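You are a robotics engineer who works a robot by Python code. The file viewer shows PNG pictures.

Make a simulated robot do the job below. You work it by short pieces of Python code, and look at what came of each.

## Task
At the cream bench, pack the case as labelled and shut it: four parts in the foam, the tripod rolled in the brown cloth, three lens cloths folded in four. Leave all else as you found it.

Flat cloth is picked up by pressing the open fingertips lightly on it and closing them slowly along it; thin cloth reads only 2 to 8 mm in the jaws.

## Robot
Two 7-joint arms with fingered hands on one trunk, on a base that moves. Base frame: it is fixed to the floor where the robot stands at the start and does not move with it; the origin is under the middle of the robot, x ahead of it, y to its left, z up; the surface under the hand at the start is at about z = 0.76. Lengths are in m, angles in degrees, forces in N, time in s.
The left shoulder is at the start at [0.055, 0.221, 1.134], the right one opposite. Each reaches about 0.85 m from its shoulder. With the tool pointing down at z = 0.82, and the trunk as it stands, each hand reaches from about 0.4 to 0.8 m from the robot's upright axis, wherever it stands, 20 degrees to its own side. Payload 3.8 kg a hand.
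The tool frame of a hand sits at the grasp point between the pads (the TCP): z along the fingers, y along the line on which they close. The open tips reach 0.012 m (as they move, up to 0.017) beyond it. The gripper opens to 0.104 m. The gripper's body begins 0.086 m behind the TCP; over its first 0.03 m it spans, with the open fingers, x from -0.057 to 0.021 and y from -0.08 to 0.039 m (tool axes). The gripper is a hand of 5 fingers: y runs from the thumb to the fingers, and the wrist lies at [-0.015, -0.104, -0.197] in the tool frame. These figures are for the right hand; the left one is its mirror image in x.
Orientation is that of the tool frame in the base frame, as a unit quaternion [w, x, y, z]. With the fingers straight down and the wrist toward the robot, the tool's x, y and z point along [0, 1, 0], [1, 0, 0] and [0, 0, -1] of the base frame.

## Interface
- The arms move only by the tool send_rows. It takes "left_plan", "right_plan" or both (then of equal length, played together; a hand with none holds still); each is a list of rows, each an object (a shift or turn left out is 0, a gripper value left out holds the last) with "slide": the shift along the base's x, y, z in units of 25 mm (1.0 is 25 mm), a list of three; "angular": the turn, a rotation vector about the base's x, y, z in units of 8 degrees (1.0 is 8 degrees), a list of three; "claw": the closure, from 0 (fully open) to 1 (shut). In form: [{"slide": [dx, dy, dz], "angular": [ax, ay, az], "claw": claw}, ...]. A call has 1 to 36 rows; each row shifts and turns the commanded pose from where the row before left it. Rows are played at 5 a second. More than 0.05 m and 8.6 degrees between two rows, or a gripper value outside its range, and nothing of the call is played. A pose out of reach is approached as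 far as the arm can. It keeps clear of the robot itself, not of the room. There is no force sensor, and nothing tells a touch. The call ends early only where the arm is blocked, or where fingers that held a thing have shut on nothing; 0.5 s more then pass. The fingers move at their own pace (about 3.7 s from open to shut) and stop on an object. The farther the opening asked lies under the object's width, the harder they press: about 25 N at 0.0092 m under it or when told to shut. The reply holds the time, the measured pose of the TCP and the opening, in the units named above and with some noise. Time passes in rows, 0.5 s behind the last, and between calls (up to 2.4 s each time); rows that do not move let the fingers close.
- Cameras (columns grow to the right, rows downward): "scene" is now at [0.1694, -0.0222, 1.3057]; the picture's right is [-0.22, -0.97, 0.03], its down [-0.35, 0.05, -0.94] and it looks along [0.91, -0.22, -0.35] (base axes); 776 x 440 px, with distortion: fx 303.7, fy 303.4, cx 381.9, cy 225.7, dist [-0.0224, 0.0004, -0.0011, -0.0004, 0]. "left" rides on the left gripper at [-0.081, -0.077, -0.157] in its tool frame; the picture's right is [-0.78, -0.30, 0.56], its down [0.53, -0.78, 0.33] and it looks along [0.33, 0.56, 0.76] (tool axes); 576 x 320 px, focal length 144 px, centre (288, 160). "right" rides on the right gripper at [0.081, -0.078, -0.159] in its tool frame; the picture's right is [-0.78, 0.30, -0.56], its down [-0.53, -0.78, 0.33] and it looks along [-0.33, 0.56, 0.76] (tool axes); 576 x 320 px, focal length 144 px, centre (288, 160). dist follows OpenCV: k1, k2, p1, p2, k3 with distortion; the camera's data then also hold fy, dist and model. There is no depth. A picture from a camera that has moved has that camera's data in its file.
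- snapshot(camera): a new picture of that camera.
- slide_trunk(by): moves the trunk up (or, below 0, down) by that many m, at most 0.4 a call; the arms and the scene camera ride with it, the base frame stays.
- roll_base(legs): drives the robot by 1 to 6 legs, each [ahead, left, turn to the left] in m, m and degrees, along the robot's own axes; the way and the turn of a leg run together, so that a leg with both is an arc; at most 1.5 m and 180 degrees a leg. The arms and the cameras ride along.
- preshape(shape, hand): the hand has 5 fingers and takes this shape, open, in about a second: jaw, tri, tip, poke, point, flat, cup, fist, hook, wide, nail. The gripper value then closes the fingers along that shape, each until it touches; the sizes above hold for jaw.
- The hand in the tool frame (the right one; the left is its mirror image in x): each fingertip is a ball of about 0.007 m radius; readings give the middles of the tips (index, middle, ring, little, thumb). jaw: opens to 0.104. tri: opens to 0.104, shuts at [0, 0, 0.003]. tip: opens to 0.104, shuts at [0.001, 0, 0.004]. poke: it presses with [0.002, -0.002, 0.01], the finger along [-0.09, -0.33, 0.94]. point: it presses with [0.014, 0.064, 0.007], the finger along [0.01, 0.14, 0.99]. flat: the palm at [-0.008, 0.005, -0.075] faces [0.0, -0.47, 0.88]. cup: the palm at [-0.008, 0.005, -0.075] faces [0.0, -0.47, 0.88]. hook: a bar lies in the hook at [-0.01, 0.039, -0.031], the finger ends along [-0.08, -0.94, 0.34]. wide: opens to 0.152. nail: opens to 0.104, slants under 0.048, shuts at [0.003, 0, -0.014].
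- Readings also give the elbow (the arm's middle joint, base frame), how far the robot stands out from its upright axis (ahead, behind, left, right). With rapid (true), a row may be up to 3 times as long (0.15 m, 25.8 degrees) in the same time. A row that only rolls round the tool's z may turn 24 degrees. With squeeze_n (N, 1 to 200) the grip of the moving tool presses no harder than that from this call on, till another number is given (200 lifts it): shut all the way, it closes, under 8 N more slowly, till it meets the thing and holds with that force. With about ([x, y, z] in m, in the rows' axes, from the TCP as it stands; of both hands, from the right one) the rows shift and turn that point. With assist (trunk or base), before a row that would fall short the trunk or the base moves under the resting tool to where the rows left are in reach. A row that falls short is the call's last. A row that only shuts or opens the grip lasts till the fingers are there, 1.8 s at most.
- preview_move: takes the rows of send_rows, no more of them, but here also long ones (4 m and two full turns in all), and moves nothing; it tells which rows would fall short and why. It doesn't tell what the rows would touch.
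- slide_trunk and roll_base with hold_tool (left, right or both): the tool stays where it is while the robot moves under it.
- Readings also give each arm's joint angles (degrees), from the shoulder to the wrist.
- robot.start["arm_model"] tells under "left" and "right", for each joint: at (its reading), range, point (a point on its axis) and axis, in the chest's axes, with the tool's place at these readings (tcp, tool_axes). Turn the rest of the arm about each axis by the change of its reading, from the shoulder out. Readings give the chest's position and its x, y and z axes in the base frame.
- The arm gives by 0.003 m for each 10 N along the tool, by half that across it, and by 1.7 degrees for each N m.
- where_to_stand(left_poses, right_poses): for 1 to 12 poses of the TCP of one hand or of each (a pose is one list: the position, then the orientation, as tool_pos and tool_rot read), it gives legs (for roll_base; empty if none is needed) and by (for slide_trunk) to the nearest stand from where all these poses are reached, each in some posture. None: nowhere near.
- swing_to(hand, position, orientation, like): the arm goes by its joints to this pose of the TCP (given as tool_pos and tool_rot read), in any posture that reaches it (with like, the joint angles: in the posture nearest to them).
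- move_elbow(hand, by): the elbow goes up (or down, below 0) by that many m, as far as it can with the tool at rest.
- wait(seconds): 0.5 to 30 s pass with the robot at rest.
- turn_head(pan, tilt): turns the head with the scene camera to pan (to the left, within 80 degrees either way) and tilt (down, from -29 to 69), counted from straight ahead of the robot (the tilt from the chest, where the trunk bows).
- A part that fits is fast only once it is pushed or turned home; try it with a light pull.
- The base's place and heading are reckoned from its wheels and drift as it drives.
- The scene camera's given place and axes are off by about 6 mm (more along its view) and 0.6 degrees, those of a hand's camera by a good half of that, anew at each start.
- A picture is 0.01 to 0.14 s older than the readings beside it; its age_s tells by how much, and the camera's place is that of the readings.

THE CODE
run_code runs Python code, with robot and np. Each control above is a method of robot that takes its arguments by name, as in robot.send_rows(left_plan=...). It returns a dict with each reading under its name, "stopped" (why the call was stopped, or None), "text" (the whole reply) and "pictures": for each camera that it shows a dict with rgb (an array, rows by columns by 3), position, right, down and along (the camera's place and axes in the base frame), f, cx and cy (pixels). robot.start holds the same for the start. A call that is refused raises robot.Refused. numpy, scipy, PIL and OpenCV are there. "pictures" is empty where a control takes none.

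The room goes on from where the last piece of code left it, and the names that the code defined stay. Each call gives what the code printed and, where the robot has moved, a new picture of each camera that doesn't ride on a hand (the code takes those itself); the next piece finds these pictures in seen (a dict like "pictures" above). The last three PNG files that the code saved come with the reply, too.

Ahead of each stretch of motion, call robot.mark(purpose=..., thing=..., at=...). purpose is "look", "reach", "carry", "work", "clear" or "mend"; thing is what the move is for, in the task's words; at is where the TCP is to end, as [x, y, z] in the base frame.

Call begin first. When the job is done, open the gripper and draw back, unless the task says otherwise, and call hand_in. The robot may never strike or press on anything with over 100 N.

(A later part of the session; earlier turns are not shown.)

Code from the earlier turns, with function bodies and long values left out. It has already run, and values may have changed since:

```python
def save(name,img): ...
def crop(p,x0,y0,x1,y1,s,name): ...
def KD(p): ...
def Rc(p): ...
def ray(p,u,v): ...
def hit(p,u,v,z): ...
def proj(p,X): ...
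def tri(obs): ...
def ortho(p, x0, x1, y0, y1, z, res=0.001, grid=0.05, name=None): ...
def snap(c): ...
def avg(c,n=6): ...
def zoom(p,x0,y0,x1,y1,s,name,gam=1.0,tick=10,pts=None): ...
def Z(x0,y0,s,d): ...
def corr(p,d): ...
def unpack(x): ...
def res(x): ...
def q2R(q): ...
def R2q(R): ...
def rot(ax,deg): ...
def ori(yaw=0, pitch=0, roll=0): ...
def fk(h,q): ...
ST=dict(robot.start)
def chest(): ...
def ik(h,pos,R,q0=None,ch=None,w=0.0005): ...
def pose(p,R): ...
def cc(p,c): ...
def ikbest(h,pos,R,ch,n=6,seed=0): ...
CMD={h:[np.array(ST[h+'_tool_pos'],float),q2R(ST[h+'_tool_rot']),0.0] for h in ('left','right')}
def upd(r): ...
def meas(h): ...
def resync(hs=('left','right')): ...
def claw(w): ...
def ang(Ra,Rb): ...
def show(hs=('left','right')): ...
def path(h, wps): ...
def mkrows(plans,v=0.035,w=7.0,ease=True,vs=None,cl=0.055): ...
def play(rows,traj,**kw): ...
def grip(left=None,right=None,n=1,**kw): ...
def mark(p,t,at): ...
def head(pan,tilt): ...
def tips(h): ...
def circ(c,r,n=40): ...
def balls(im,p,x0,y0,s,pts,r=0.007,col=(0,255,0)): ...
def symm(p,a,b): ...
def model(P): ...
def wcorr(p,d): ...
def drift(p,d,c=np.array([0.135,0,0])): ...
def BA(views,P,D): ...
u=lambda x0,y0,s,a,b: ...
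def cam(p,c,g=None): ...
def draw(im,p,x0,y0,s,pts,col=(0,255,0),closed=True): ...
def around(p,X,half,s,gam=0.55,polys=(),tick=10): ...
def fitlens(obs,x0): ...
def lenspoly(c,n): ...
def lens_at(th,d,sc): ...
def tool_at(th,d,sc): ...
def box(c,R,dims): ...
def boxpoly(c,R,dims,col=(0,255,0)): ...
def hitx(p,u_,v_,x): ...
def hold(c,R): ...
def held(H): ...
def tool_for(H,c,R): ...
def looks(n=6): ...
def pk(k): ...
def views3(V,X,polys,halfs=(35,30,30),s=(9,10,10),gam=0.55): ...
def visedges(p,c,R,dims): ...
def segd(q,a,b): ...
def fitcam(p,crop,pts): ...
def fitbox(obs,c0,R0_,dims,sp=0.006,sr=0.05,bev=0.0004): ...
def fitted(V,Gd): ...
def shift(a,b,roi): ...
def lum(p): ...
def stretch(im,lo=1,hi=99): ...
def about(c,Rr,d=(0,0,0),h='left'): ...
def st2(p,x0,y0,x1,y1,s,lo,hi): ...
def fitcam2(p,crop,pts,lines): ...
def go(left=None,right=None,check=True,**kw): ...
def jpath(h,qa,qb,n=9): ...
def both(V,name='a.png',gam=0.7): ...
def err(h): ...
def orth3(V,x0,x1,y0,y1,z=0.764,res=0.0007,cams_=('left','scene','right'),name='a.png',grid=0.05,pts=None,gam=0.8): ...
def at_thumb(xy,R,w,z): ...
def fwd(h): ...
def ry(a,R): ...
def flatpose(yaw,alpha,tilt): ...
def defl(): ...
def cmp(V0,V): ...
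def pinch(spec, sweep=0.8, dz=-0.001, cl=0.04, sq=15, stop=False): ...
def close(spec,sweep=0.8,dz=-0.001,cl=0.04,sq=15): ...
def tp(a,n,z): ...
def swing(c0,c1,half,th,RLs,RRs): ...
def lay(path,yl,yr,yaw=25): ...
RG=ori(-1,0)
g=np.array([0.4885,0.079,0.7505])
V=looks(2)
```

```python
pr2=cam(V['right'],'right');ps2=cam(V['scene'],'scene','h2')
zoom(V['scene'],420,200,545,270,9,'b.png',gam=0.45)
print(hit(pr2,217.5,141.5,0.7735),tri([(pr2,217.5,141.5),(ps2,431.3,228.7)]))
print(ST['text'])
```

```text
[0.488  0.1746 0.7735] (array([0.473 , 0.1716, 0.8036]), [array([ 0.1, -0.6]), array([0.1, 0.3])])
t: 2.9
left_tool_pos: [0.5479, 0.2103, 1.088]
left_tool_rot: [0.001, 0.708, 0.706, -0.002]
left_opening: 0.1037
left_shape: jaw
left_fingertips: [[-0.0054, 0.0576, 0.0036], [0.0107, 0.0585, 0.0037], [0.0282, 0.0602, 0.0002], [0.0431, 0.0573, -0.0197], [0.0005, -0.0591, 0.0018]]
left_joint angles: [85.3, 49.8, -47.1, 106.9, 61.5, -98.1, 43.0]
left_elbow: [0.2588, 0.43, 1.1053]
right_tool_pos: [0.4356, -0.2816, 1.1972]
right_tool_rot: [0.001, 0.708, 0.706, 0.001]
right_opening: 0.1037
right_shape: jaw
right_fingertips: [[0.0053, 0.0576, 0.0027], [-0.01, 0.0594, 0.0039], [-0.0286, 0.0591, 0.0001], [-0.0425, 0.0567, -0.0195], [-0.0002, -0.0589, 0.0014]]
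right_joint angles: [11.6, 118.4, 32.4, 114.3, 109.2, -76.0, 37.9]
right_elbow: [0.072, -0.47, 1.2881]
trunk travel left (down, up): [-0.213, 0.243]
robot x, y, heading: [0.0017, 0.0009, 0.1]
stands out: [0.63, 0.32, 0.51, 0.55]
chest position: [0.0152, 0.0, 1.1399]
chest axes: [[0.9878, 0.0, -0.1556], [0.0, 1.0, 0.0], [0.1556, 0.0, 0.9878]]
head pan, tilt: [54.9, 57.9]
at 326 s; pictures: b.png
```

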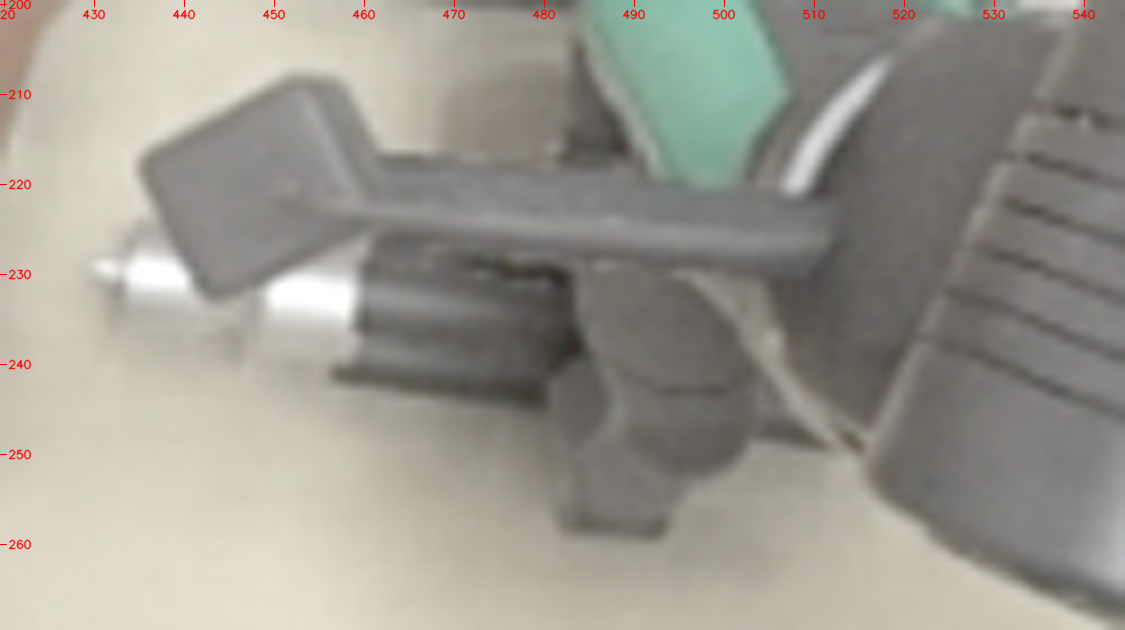

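```python
go(right=[(g+[0,0.006,0.032],RG,1.0)],v=0.008)
show(['right']);print(ST['right_fingertips'])
V=looks(2)
zoom(V['right'],190,110,370,260,6,'a.png',gam=0.4)
```

```text
t 327.0 stopped None
right [0.488  0.0846 0.7824] err [-0.5 -0.4 -0.1] ang 0.2 open 0.0222 q [47.1, 51.0, -67.5, 129.2, 18.4, -81.9, 73.5] elb [0.2531, -0.2309, 0.979]
[[0.0021, 0.0178, -0.0129], [-0.0093, -0.0017, -0.0581], [-0.0245, -0.0042, -0.0651], [-0.0367, -0.0051, -0.0702], [0.0018, -0.0212, -0.0146]]
at 327 s; pictures: scene, a.png
```

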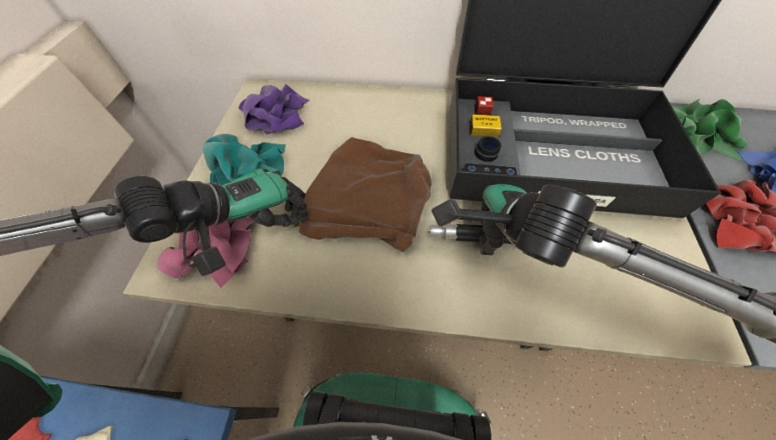

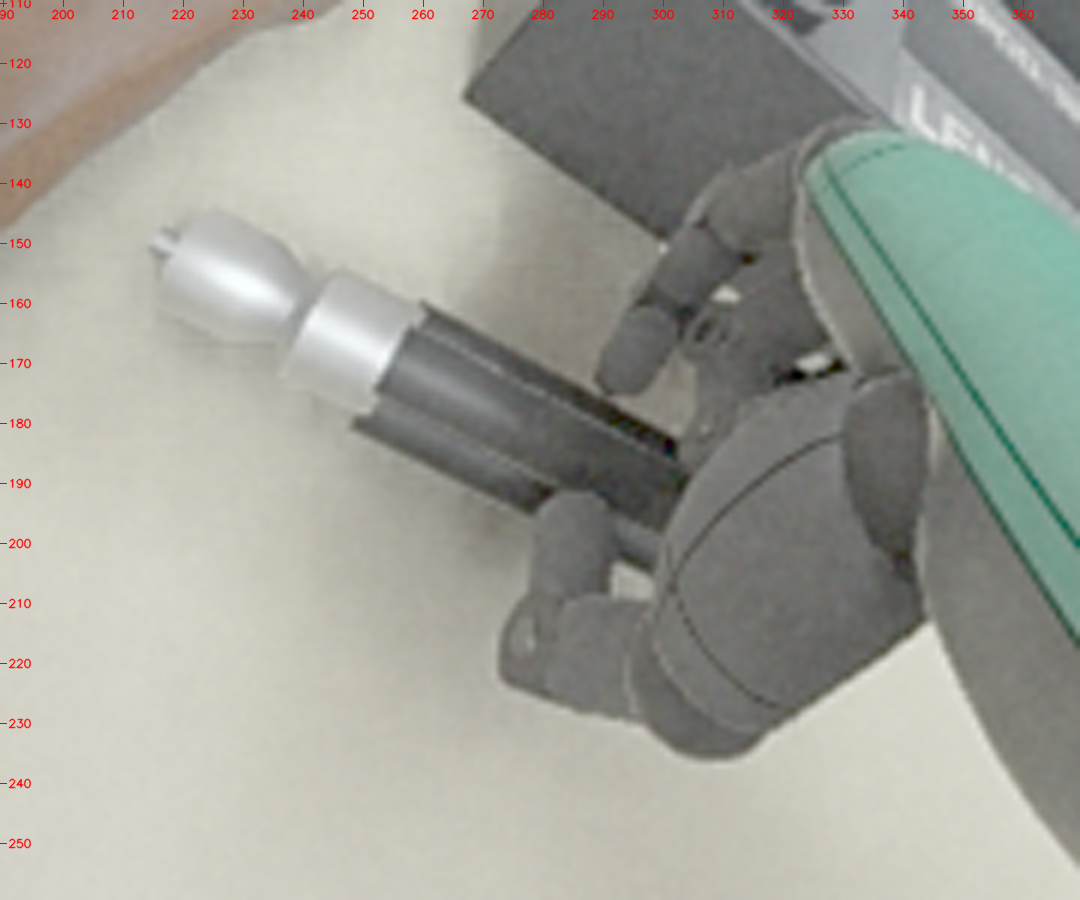

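```python
g1=np.array([0.4885,0.085,0.7635])
go(right=[(g1,RG,1.0)],v=0.01)
go(right=[(g1,RG,claw(0.042))],cl=0.1,ease=False)
g=np.array([0.488,0.0965,0.7585])
go(right=[(g+[0,0,0.004],RG,claw(0.042)),(g,RG,claw(0.042))],v=0.008)
show(['right'])
grip(right=1.0,squeeze_n=10)
show(['right']);print(ST['right_fingertips'])
Va=looks(1)
go(right=[(g+[0,0,0.028],RG,1.0)],v=0.008)
show(['right']);print(ST['right_fingertips'])
V=looks(2)
save('a.png',np.hstack([zoom(Va['right'],200,120,350,250,5,None,gam=0.4),zoom(V['right'],200,120,350,250,5,None,gam=0.4)]))
```

```text
t 330.8 stopped None
right [0.4893 0.0953 0.7621] err [ 1.3 -1.2  3.6] ang 0.2 open 0.0429 q [46.7, 48.3, -70.2, 126.0, 15.2, -80.7, 74.9] elb [0.2571, -0.221, 0.969]
t 332.7 stopped None
right [0.487  0.096  0.7613] err [-1.  -0.5  2.8] ang 0.2 open 0.0257 q [46.5, 48.4, -70.3, 126.1, 15.3, -80.7, 74.9] elb [0.256, -0.2209, 0.9692]
[[0.0029, 0.0143, -0.0124], [-0.0091, -0.0044, -0.0518], [-0.025, -0.0066, -0.0589], [-0.0356, -0.0078, -0.0652], [0.0036, -0.0277, -0.0136]]
!! stopped in row 5 (right hand): the held thing left the tool; the commanded pose is now the measured one []
t 334.1 stopped stopped in row 5 (right hand): the held thing left the tool; the commanded pose is now the measured one
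right [0.488  0.0956 0.7867] err [0. 0. 0.] ang 0.0 open 0.0051 q [48.1, 48.8, -68.1, 128.9, 18.3, -83.9, 73.9] elb [0.2598, -0.2231, 0.9749]
[[0.0047, 0.0042, -0.0137], [-0.0083, -0.0032, -0.0465], [-0.0251, -0.0074, -0.0555], [-0.0365, -0.0084, -0.0618], [0.0035, -0.0164, -0.0149]]
at 334 s; pictures: scene, a.png
```

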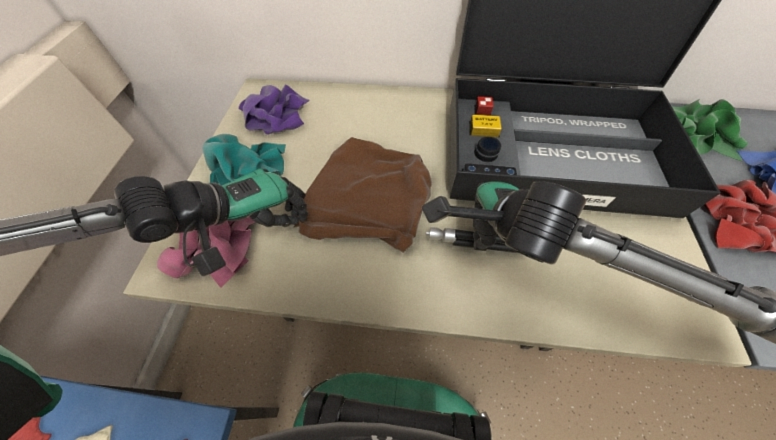

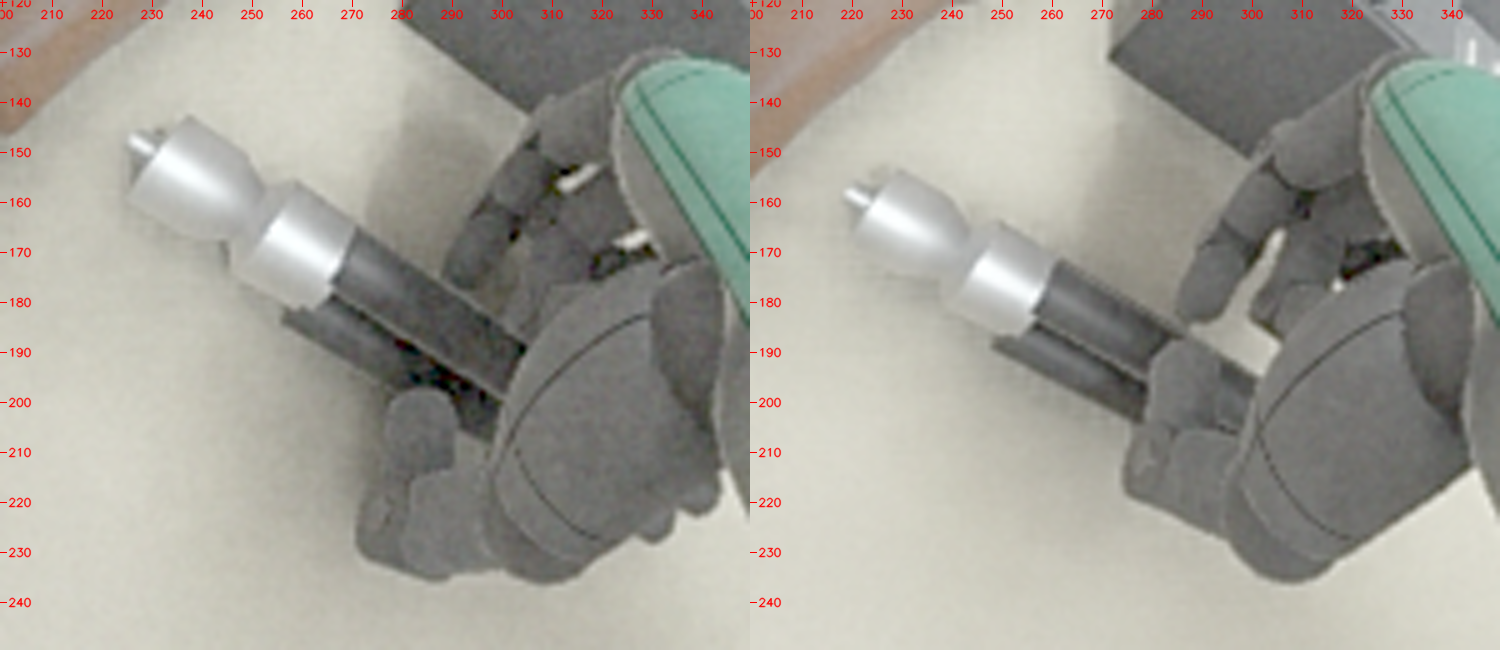

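```python
resync();CMD['left'][2]=1.0
V=looks(3)
pr2=cam(V['right'],'right');p0,R_=meas('right')
def tool_hit(p,uu,vv,x):
    o=R_.T@(p['position']-p0);X=hit(p,uu,vv,0.7);d=R_.T@(X-p['position']);return o+d*(x-o[0])/d[0]
for nm,(a,b,x) in {'IP open42':(277,224,0.009),'thumb tip end open42':(284,199,0.002),'thumb tip c':(284.5,205,0.002),'IP rim':(271,226,0.008),'index tip end':(295,169,0.002),'index tip c':(297,164,0.002),'index DIP':(300,155,0.008)}.items(): print(nm,np.round(tool_hit(pr2,a,b,x),4))
orth3(V,0.44,0.56,-0.04,0.22,z=0.772,res=0.0004,name='c.png',gam=0.5,cams_=('scene','right'))
zoom(V['left'],300,60,420,160,8,'a.png',gam=0.4)
```

```text
IP open42 [ 0.009  -0.055  -0.0293]
thumb tip end open42 [ 0.002  -0.024  -0.0135]
thumb tip c [ 0.002  -0.0319 -0.0191]
IP rim [ 0.008  -0.0567 -0.0167]
index tip end [ 0.002   0.0182 -0.016 ]
index tip c [ 0.002   0.0261 -0.017 ]
index DIP [ 0.008   0.0325 -0.0281]
at 334 s; pictures: c.png, a.png
```

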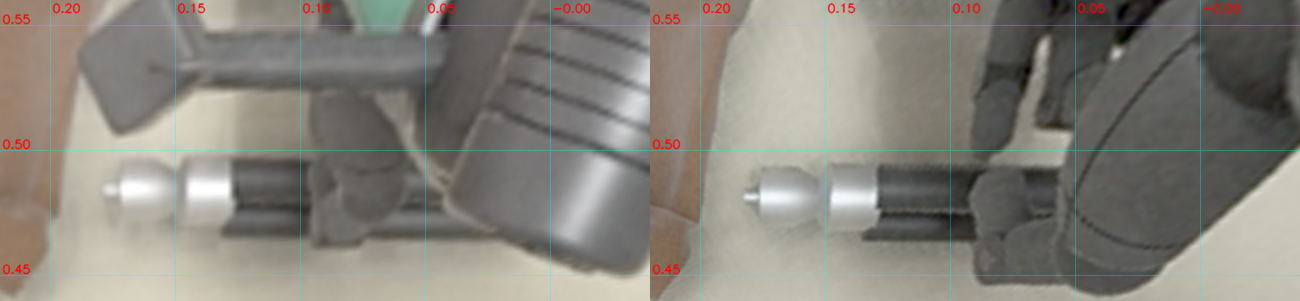

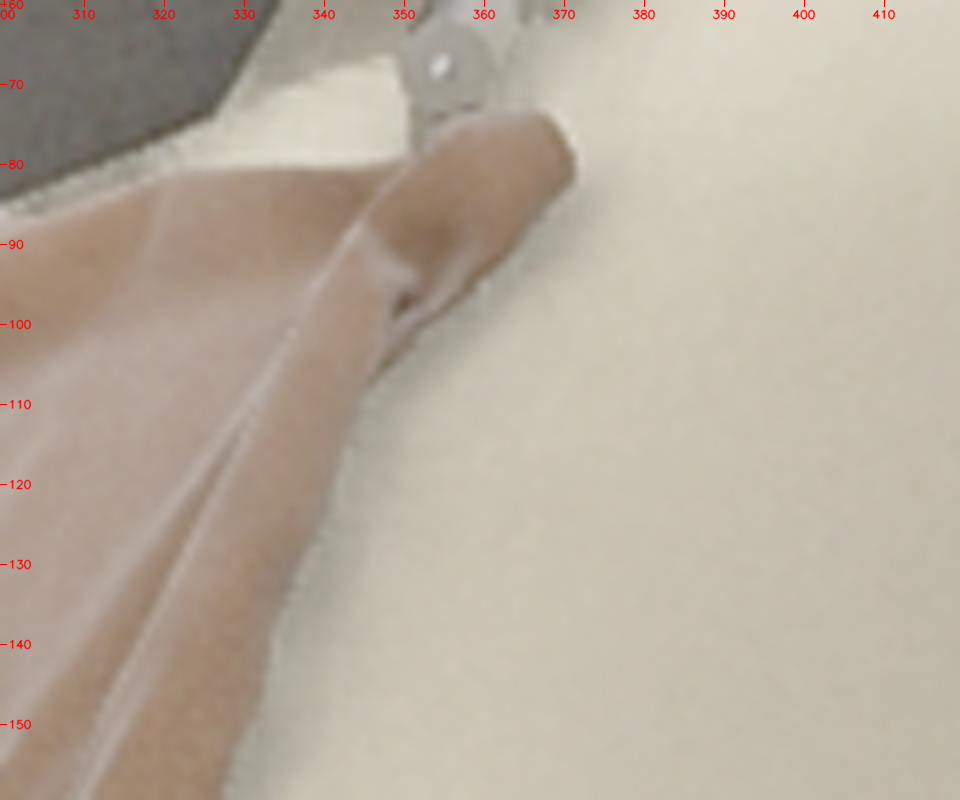

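```python
RG=ori(0,2)
go(right=[([0.482,0.103,0.812],RG,claw(0.02))],v=0.015,cl=0.1)
r=upd(robot.preshape(shape='jaw',hand='right'));CMD['right'][2]=0
g=np.array([0.482,0.104,0.7675])
go(right=[(g+[0,0,0.03],RG,claw(0.05)),(g,RG,claw(0.042))],vs=[0.02,0.008],cl=0.075)
show(['right']);print(ST['right_fingertips'])
```

```text
t 339.0 stopped None
right [0.4823 0.1048 0.7711] err [0.3 0.8 3.6] ang 0.3 open 0.0406 q [45.4, 47.7, -69.7, 128.3, 12.6, -82.0, 74.7] elb [0.254, -0.218, 0.9652]
[[0.0058, 0.0277, 0.0045], [-0.0117, 0.0282, 0.0043], [-0.027, 0.0289, 0.0007], [-0.0437, 0.0309, -0.0119], [0.0006, -0.0267, 0.0035]]
at 339 s; pictures: scene
```

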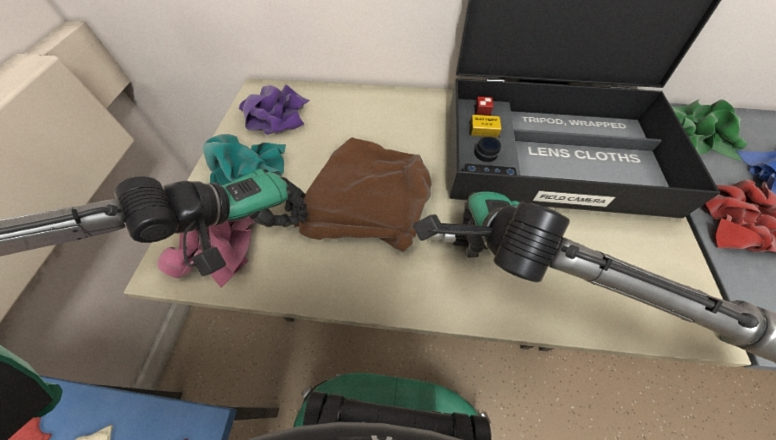

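```python
def tipd(h='right'):
    f=np.array(ST[h+'_fingertips']);return np.round([f[0,1]-f[4,1],f[1,1]-f[4,1],f[2,1]-f[4,1],ST[h+'_opening']],4)
grip(right=claw(0.02),squeeze_n=8);grip(right=1.0,squeeze_n=8)
print(tipd(),err('right'))
go(right=[(g+[0,0,0.013],RG,1.0)],v=0.006)
print(tipd(),err('right'))
upd(robot.wait(seconds=1));print(tipd(),err('right'))
V=looks(2)
zoom(V['right'],190,110,370,260,6,'a.png',gam=0.4)
```

```text
[0.0435 0.0445 0.0438 0.0281] [-0.0011  0.0014  0.0035]
[0.0422 0.0432 0.0425 0.0273] [ 0.0003 -0.0003  0.0001]
[0.0422 0.0432 0.0425 0.0265] [ 0.     -0.0002 -0.0001]
at 343 s; pictures: scene, a.png
```

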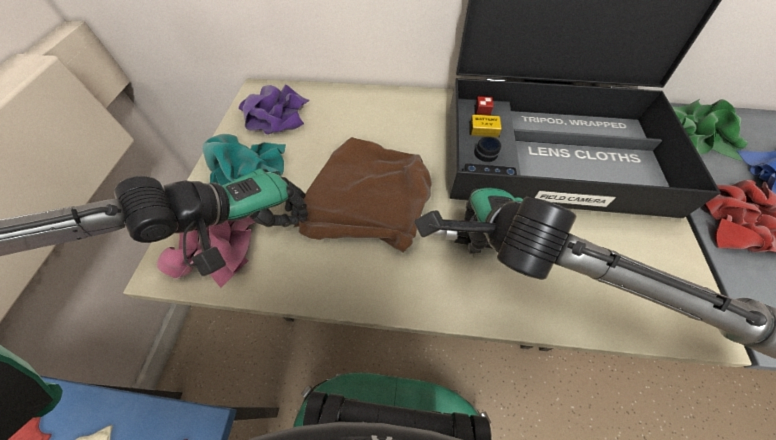

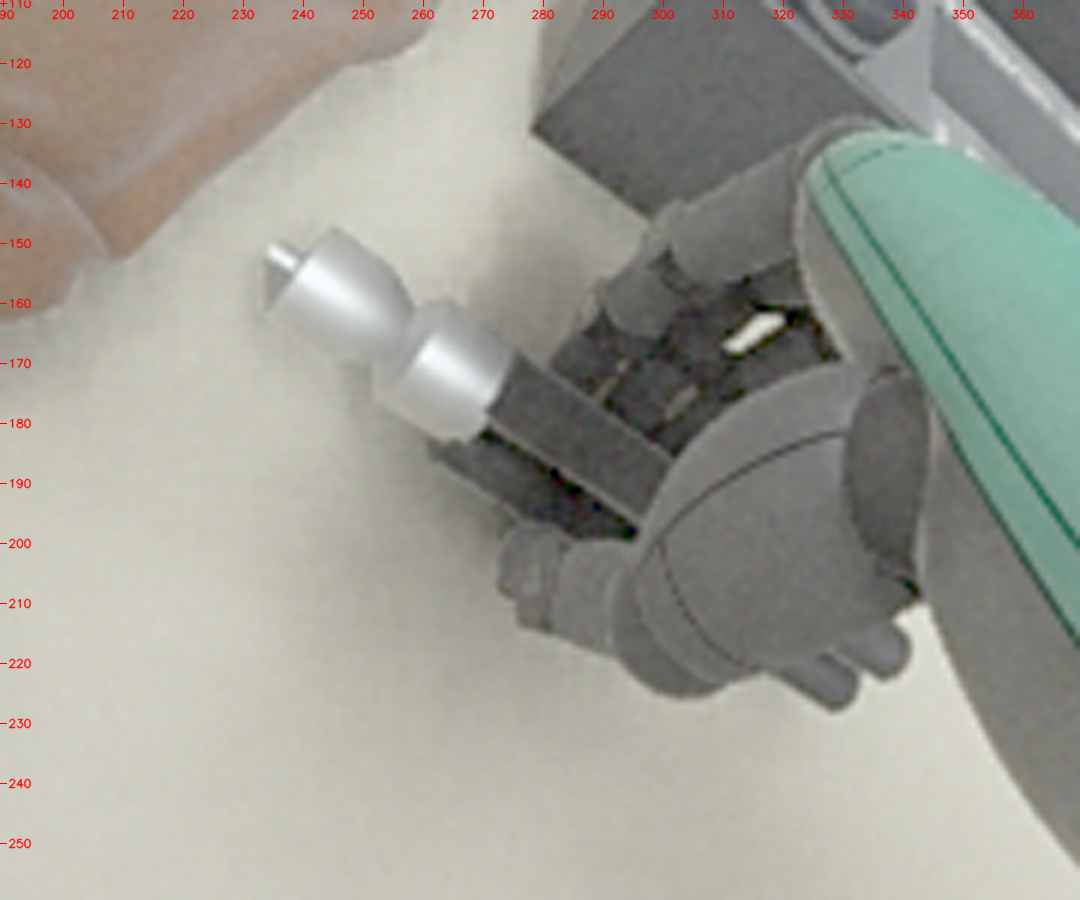

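```python
tpos=np.array([0.553,0.310,0.7745])
mark('carry','tripod',tpos)
go(right=[([0.508,0.112,0.797],RG,1.0),([0.522,0.21,0.80],RG,1.0),([0.549,0.30,0.795],RG,1.0),(tpos,RG,1.0)],vs=[0.014,0.026,0.026,0.010],squeeze_n=8)
print(tipd());show(['left','right'])
V=looks(2)
orth3(V,0.44,0.72,0.14,0.46,z=0.77,res=0.0006,name='c.png',gam=0.55)
```

```text
[0.0425 0.0435 0.0428 0.0277]
t 345.8 stopped None
left [0.4777 0.411  0.7806] err [ 0.1 -0.1 -0.2] ang 0.0 open 0.0035 q [30.4, 85.3, -56.8, 125.8, 53.5, -13.1, 11.8] elb [0.1469, 0.7099, 1.094]
right [0.5534 0.3104 0.7754] err [0.4 0.4 0.9] ang 0.2 open 0.0277 q [57.6, 5.0, -75.2, 89.5, 10.5, -87.3, 74.7] elb [0.3422, -0.0181, 0.9451]
at 346 s; pictures: scene, c.png
```

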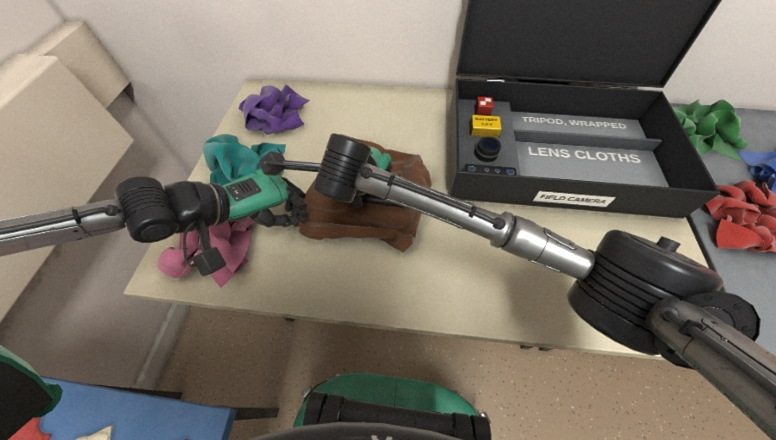

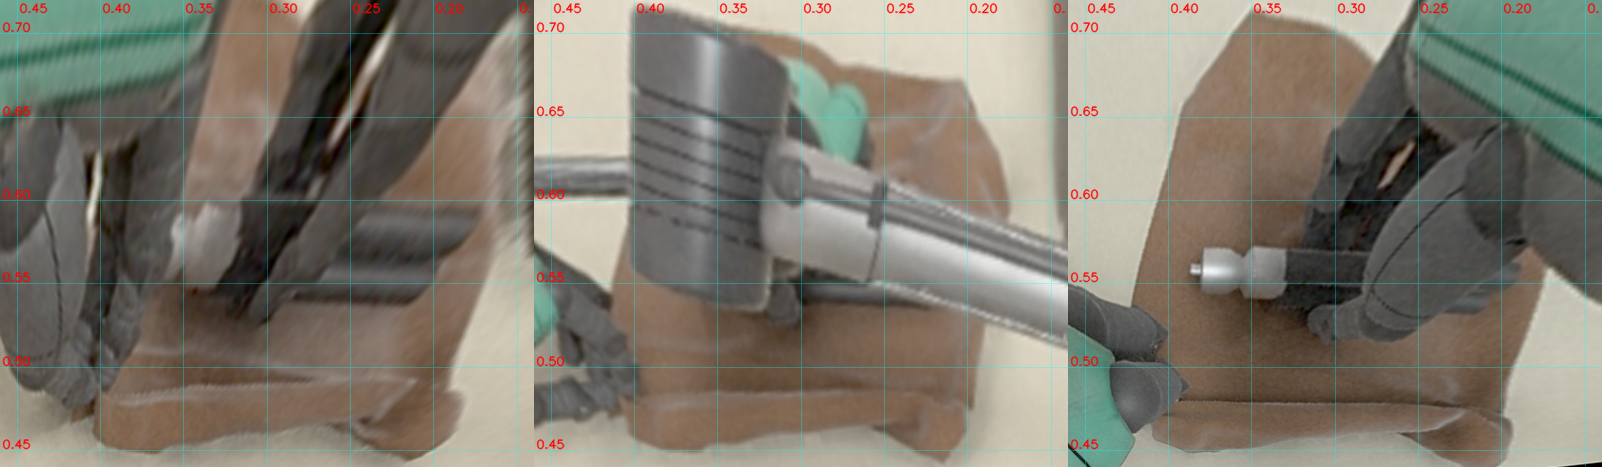

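```python
mark('reach','brown cloth',[0.474,0.224,0.769])
go(right=[(tpos+[0,0,-0.001],RG,claw(0.032)),(tpos+[0,0,0.002],RG,claw(0.046))],cl=0.08,ease=False)
RR=ori(25,2);gr=np.array([0.474,0.224,0.7685])
go(right=[(tpos+[-0.002,-0.003,0.035],ori(3,2),claw(0.05)),(gr+[0.01,0.01,0.05],ori(22,2),claw(0.054)),(gr+[0,0,0.034],RR,claw(0.054))],
   left=[(CMD['left'][0],CMD['left'][1],1.0),(np.array([0.478,0.412,0.779]),ori(-30,6),1.0),(np.array([0.478,0.412,0.779]),ori(-25,3),1.0)])
show(['left','right'])
V=looks(3)
orth3(V,0.42,0.62,0.14,0.46,z=0.77,res=0.0006,name='c.png',gam=0.55,pts=tips('right')[[0,1,4]])
both(V,'a.png',gam=0.55)
```

```text
t 349.8 stopped None
left [0.4784 0.413  0.7796] err [0.4 1.  0.6] ang 0.5 open 0.0035 q [30.1, 78.4, -50.8, 130.6, 36.4, -41.8, 39.9] elb [0.1611, 0.7019, 1.064]
right [0.4736 0.2239 0.8032] err [-0.4 -0.1  0.7] ang 0.2 open 0.0534 q [54.3, 33.0, -74.1, 123.2, 20.7, -78.2, 57.1] elb [0.3079, -0.156, 0.9559]
at 350 s; pictures: scene, c.png, a.png
```

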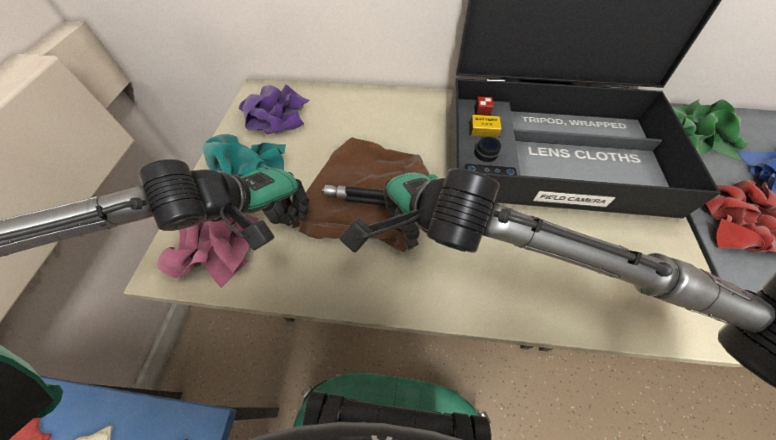

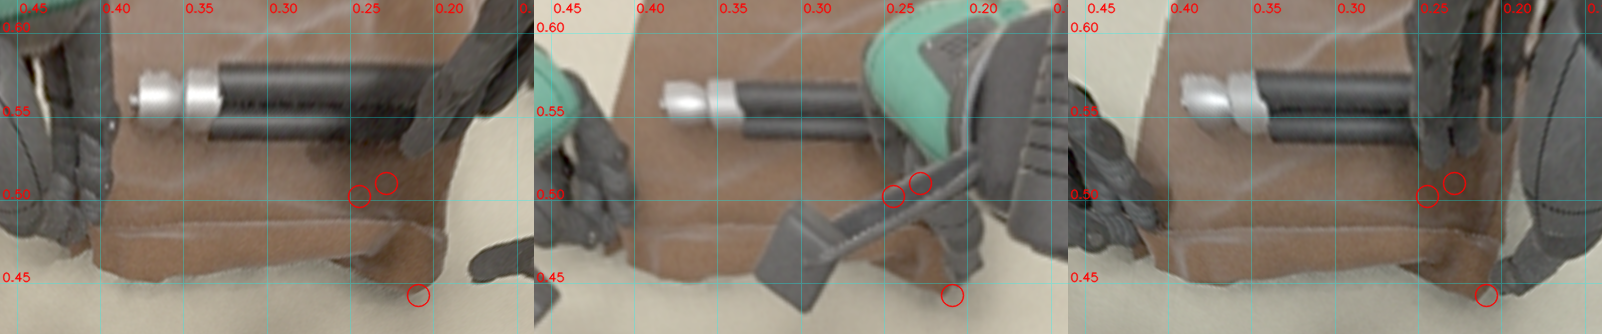

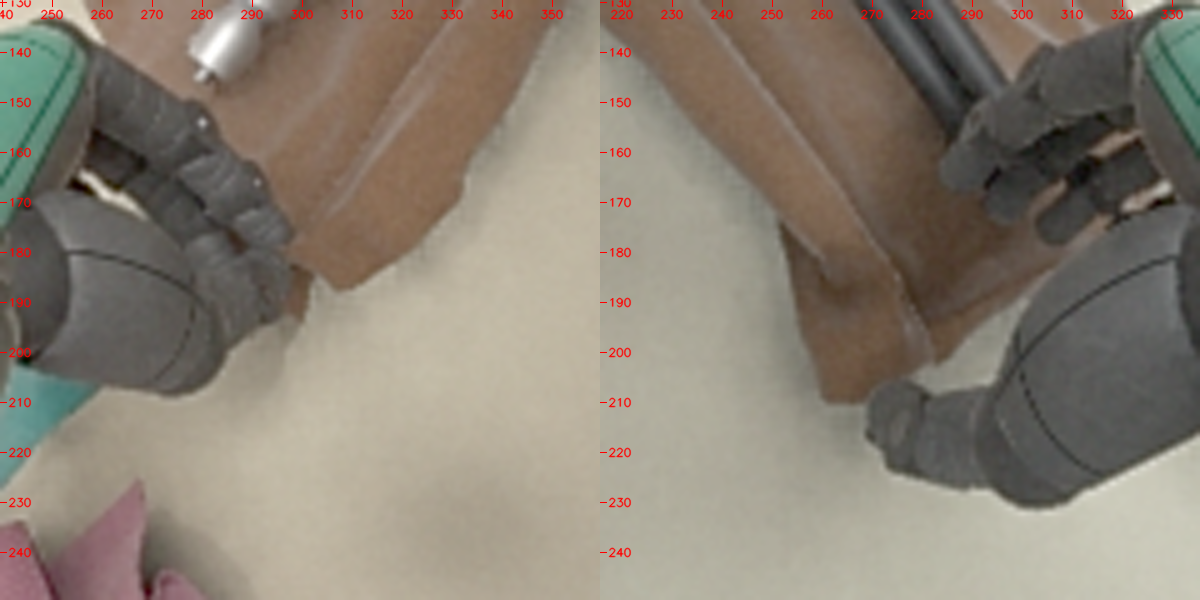

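```python
gr=gr+[0.001,0.003,0]
SP={'right':(gr,RR,0.054)}
go(right=[(gr,RR,claw(0.054))],v=0.012);print(err('right'))
close(SP,sweep=0.2,cl=0.05)
print(ST['right_fingertips'])
RL=ori(-25,3)
mark('work','brown cloth round the tripod',[0.58,0.228,0.802])
go(left=[([0.495,0.412,0.805],RL,1.0)],right=[([0.495,0.228,0.803],RR,1.0)],v=0.014)
show(['left','right'])
V=looks(2)
both(V,'a.png',gam=0.55)
```

```text
[0.     0.0006 0.003 ]
t 355.4 stopped None
right [0.4786 0.2298 0.7698] err [-1.3  0.5  2.3] ang 0.4 open 0.0094 q [52.7, 31.9, -76.8, 118.5, 17.3, -73.6, 58.0] elb [0.3041, -0.1511, 0.9471]
[[0.0062, 0.012, 0.004], [-0.0107, 0.0102, 0.0026], [-0.0276, 0.008, 0.0014], [-0.0416, 0.01, -0.0117], [0.0008, -0.0021, 0.0002]]
t 356.6 stopped None
left [0.495  0.4121 0.8052] err [0.  0.1 0.2] ang 0.4 open 0.0035 q [34.4, 77.3, -48.8, 129.9, 44.3, -45.6, 35.1] elb [0.169, 0.7011, 1.0641]
right [0.4945 0.2284 0.8032] err [-0.5  0.4  0.2] ang 0.2 open 0.009 q [55.9, 31.3, -73.3, 119.1, 22.7, -76.6, 55.4] elb [0.3158, -0.1489, 0.958]
at 357 s; pictures: scene, a.png
```

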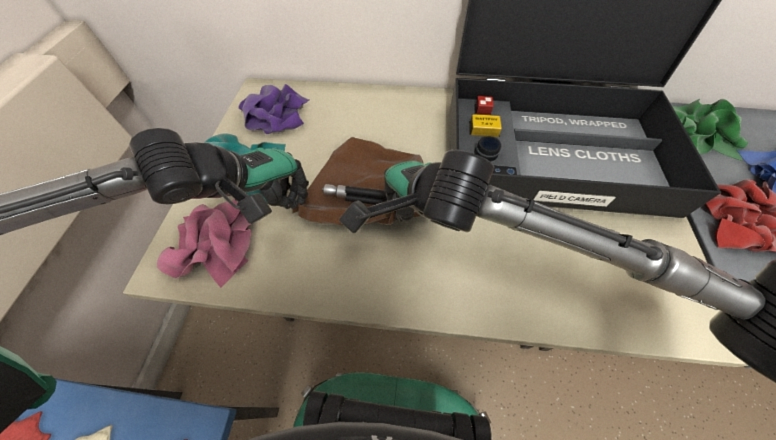

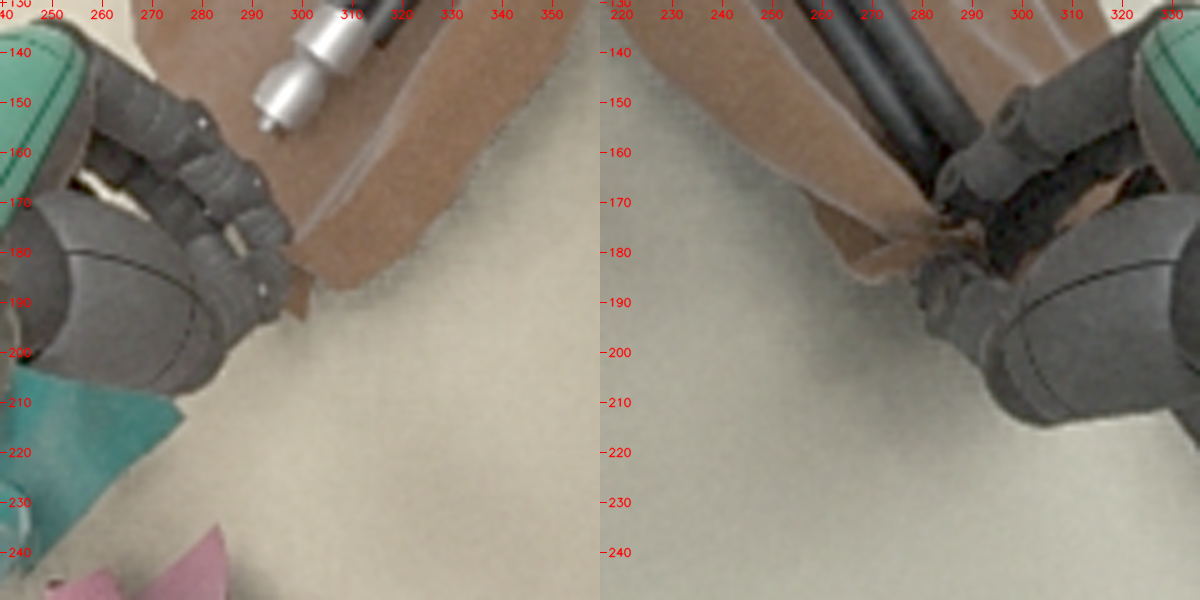

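```python
go(left=[([0.528,0.412,0.821],RL,1.0),([0.562,0.412,0.818],ori(-25,0),1.0),([0.582,0.412,0.792],ori(-25,-3),1.0)],
   right=[([0.528,0.228,0.821],RR,1.0),([0.562,0.228,0.820],ori(25,0),1.0),([0.582,0.228,0.803],ori(25,-3),1.0)],v=0.014)
show(['left','right'])
V=looks(2)
save('a.png',np.hstack([zoom(V['left'],240,100,400,250,5,None,gam=0.5),zoom(V['right'],180,100,340,250,5,None,gam=0.5)]))
zoom(V['scene'],290,120,450,240,6,'b.png',gam=0.55)
```

```text
t 358.9 stopped None
left [0.5819 0.4115 0.7928] err [-0.1 -0.5  0.8] ang 0.2 open 0.0035 q [46.3, 58.1, -50.2, 108.0, 53.8, -57.4, 18.2] elb [0.2351, 0.6569, 1.006]
right [0.581  0.2285 0.8034] err [-1.   0.5  0.4] ang 0.5 open 0.009 q [62.8, 24.2, -69.7, 98.6, 35.1, -71.8, 43.7] elb [0.3471, -0.1159, 0.977]
at 359 s; pictures: scene, a.png, b.png
```

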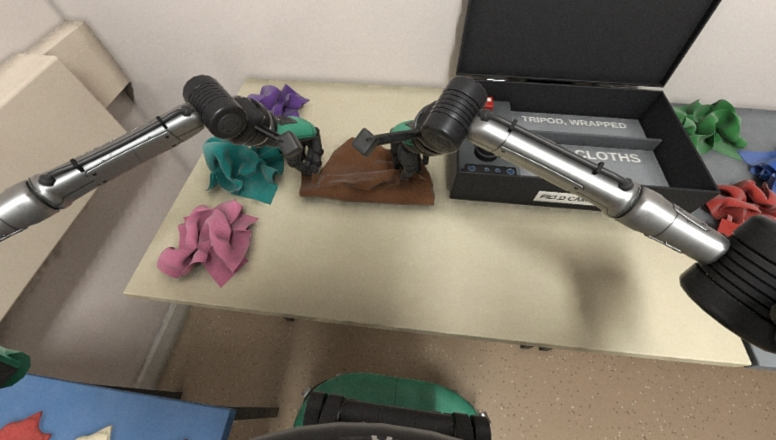

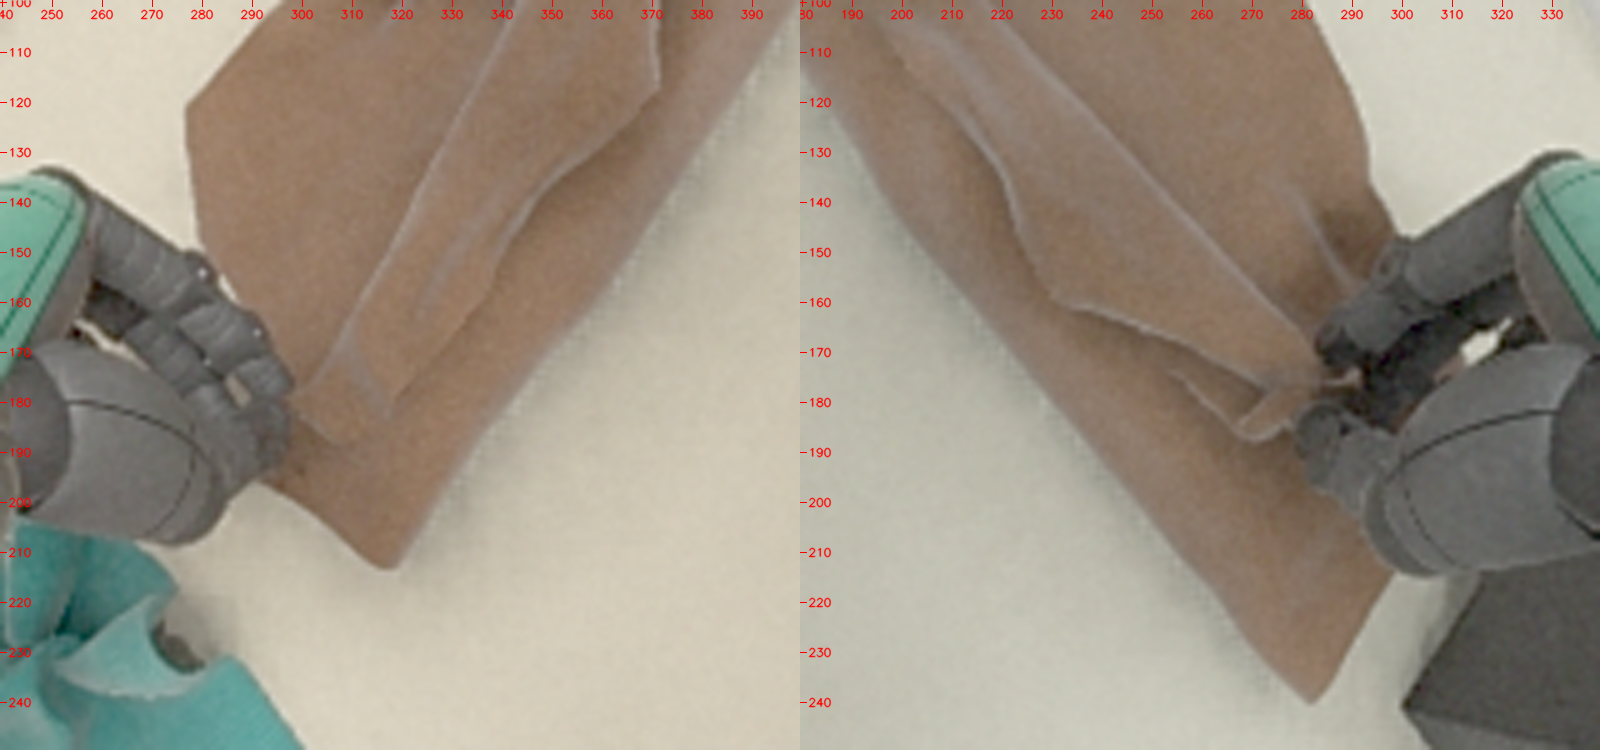

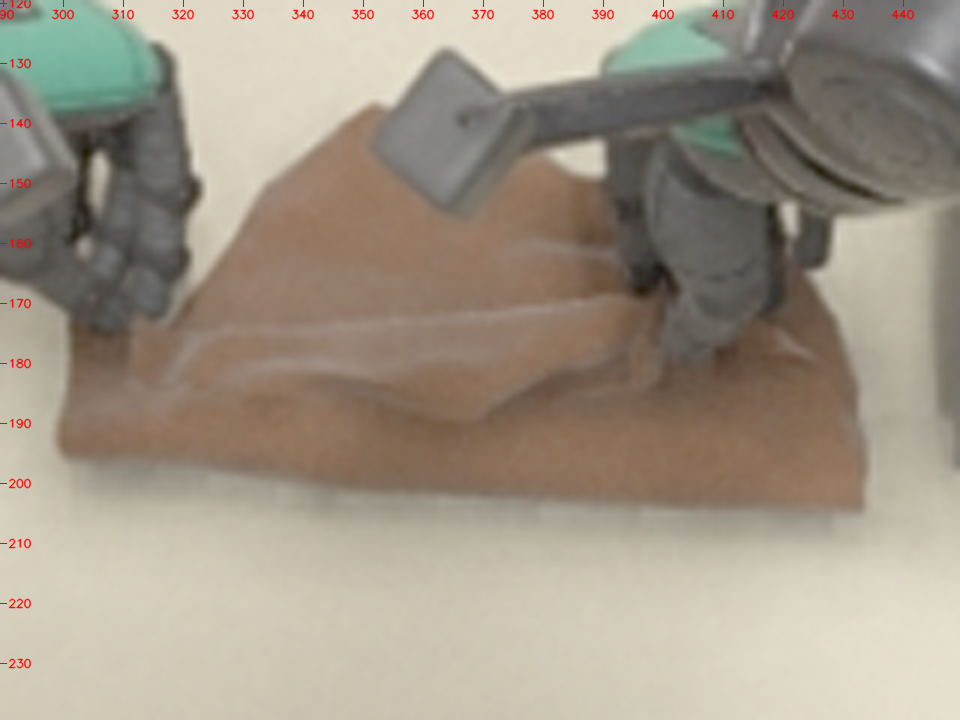

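```python
mark('reach','far edge of the brown cloth',[0.655,0.225,0.77])
go(left=[([0.596,0.407,0.786],ori(-25,-2),claw(0.03))],right=[([0.597,0.234,0.797],ori(25,-2),claw(0.032))],cl=0.07,ease=False)
go(left=[([0.608,0.405,0.825],ori(-27,0),claw(0.04)),([0.645,0.385,0.835],ori(-32,2),claw(0.042))],right=[([0.607,0.235,0.83],ori(27,0),claw(0.04)),([0.635,0.215,0.835],ori(32,2),claw(0.042))],v=0.02)
show(['left','right'])
V=looks(3)
orth3(V,0.50,0.76,0.14,0.46,z=0.77,res=0.0006,name='c.png',gam=0.55)
save('a.png',np.hstack([zoom(V['left'],240,80,420,260,4,None,gam=0.5),zoom(V['right'],160,80,340,260,4,None,gam=0.5)]))
```

```text
t 362.1 stopped None
left [0.6448 0.3853 0.8351] err [-0.2  0.3  0.1] ang 0.2 open 0.0402 q [55.7, 49.4, -50.5, 96.8, 60.8, -57.7, 4.9] elb [0.2788, 0.628, 1.005]
right [0.6347 0.215  0.836 ] err [-0.3  0.   1. ] ang 0.2 open 0.0394 q [67.1, 25.7, -67.1, 92.3, 42.8, -63.4, 30.2] elb [0.3571, -0.1231, 0.9978]
at 362 s; pictures: scene, c.png, a.png
```

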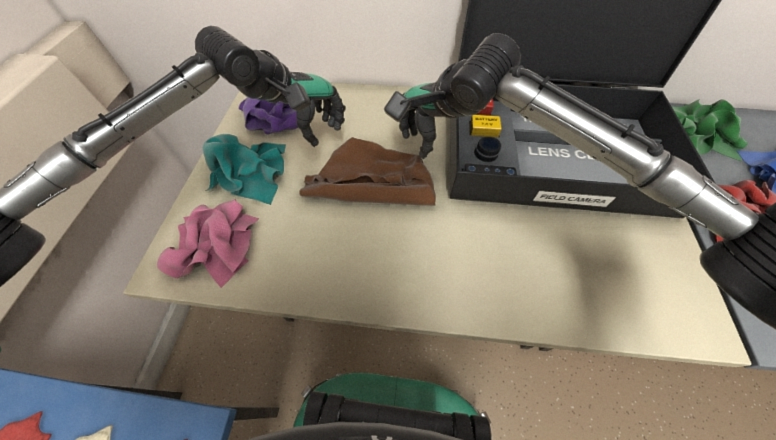

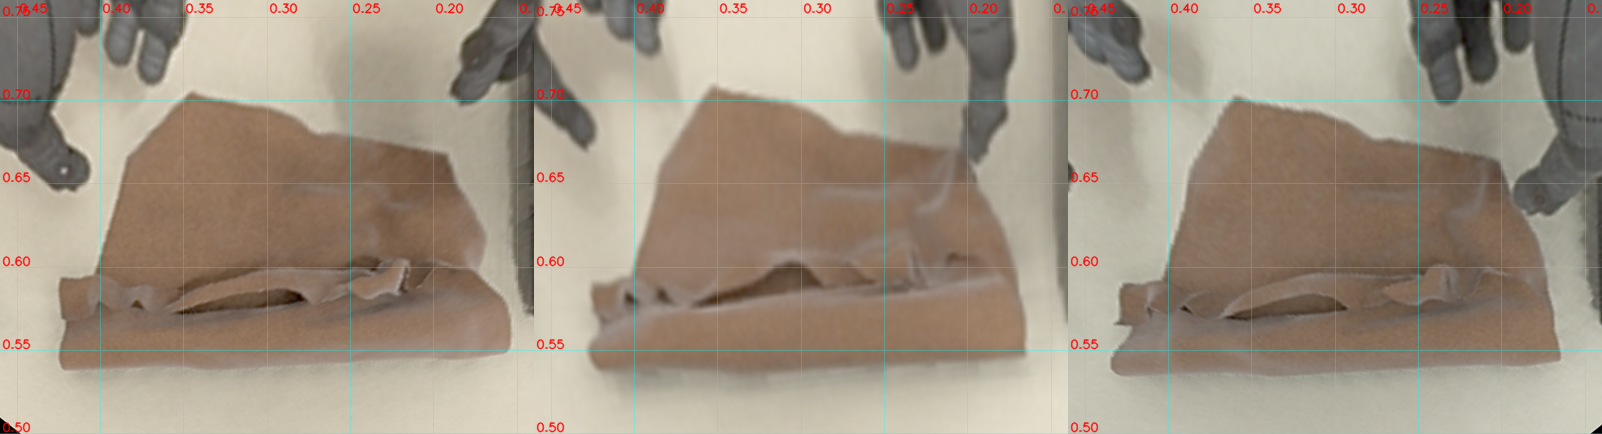

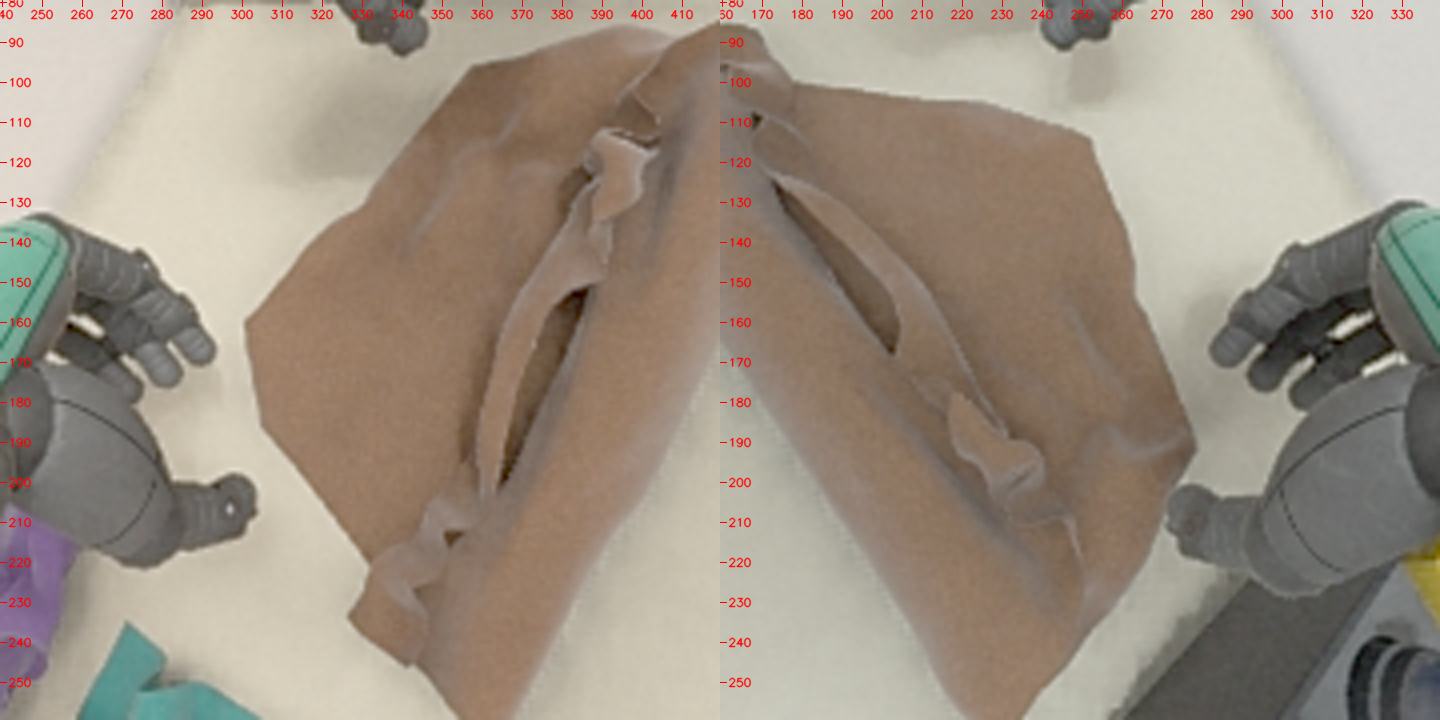

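```python
RL=ori(-30,2);RR=ori(30,2)
gl=np.array([0.664,0.354,0.770]);gr=np.array([0.637,0.225,0.7675])
go(left=[(gl+[0,0,0.025],RL,claw(0.037))],right=[(gr+[0.002,0,0.03],RR,claw(0.037))],v=0.02)
SP={'left':(gl,RL,0.037),'right':(gr,RR,0.037)}
pinch(SP,stop=True)
V=looks(2)
both(V,'a.png',gam=0.55)
```

```text
press {'left': [-0.3, -0.5, 4.5], 'right': [-1.6, 0.2, 3.3]}
at 365 s; pictures: scene, a.png
```

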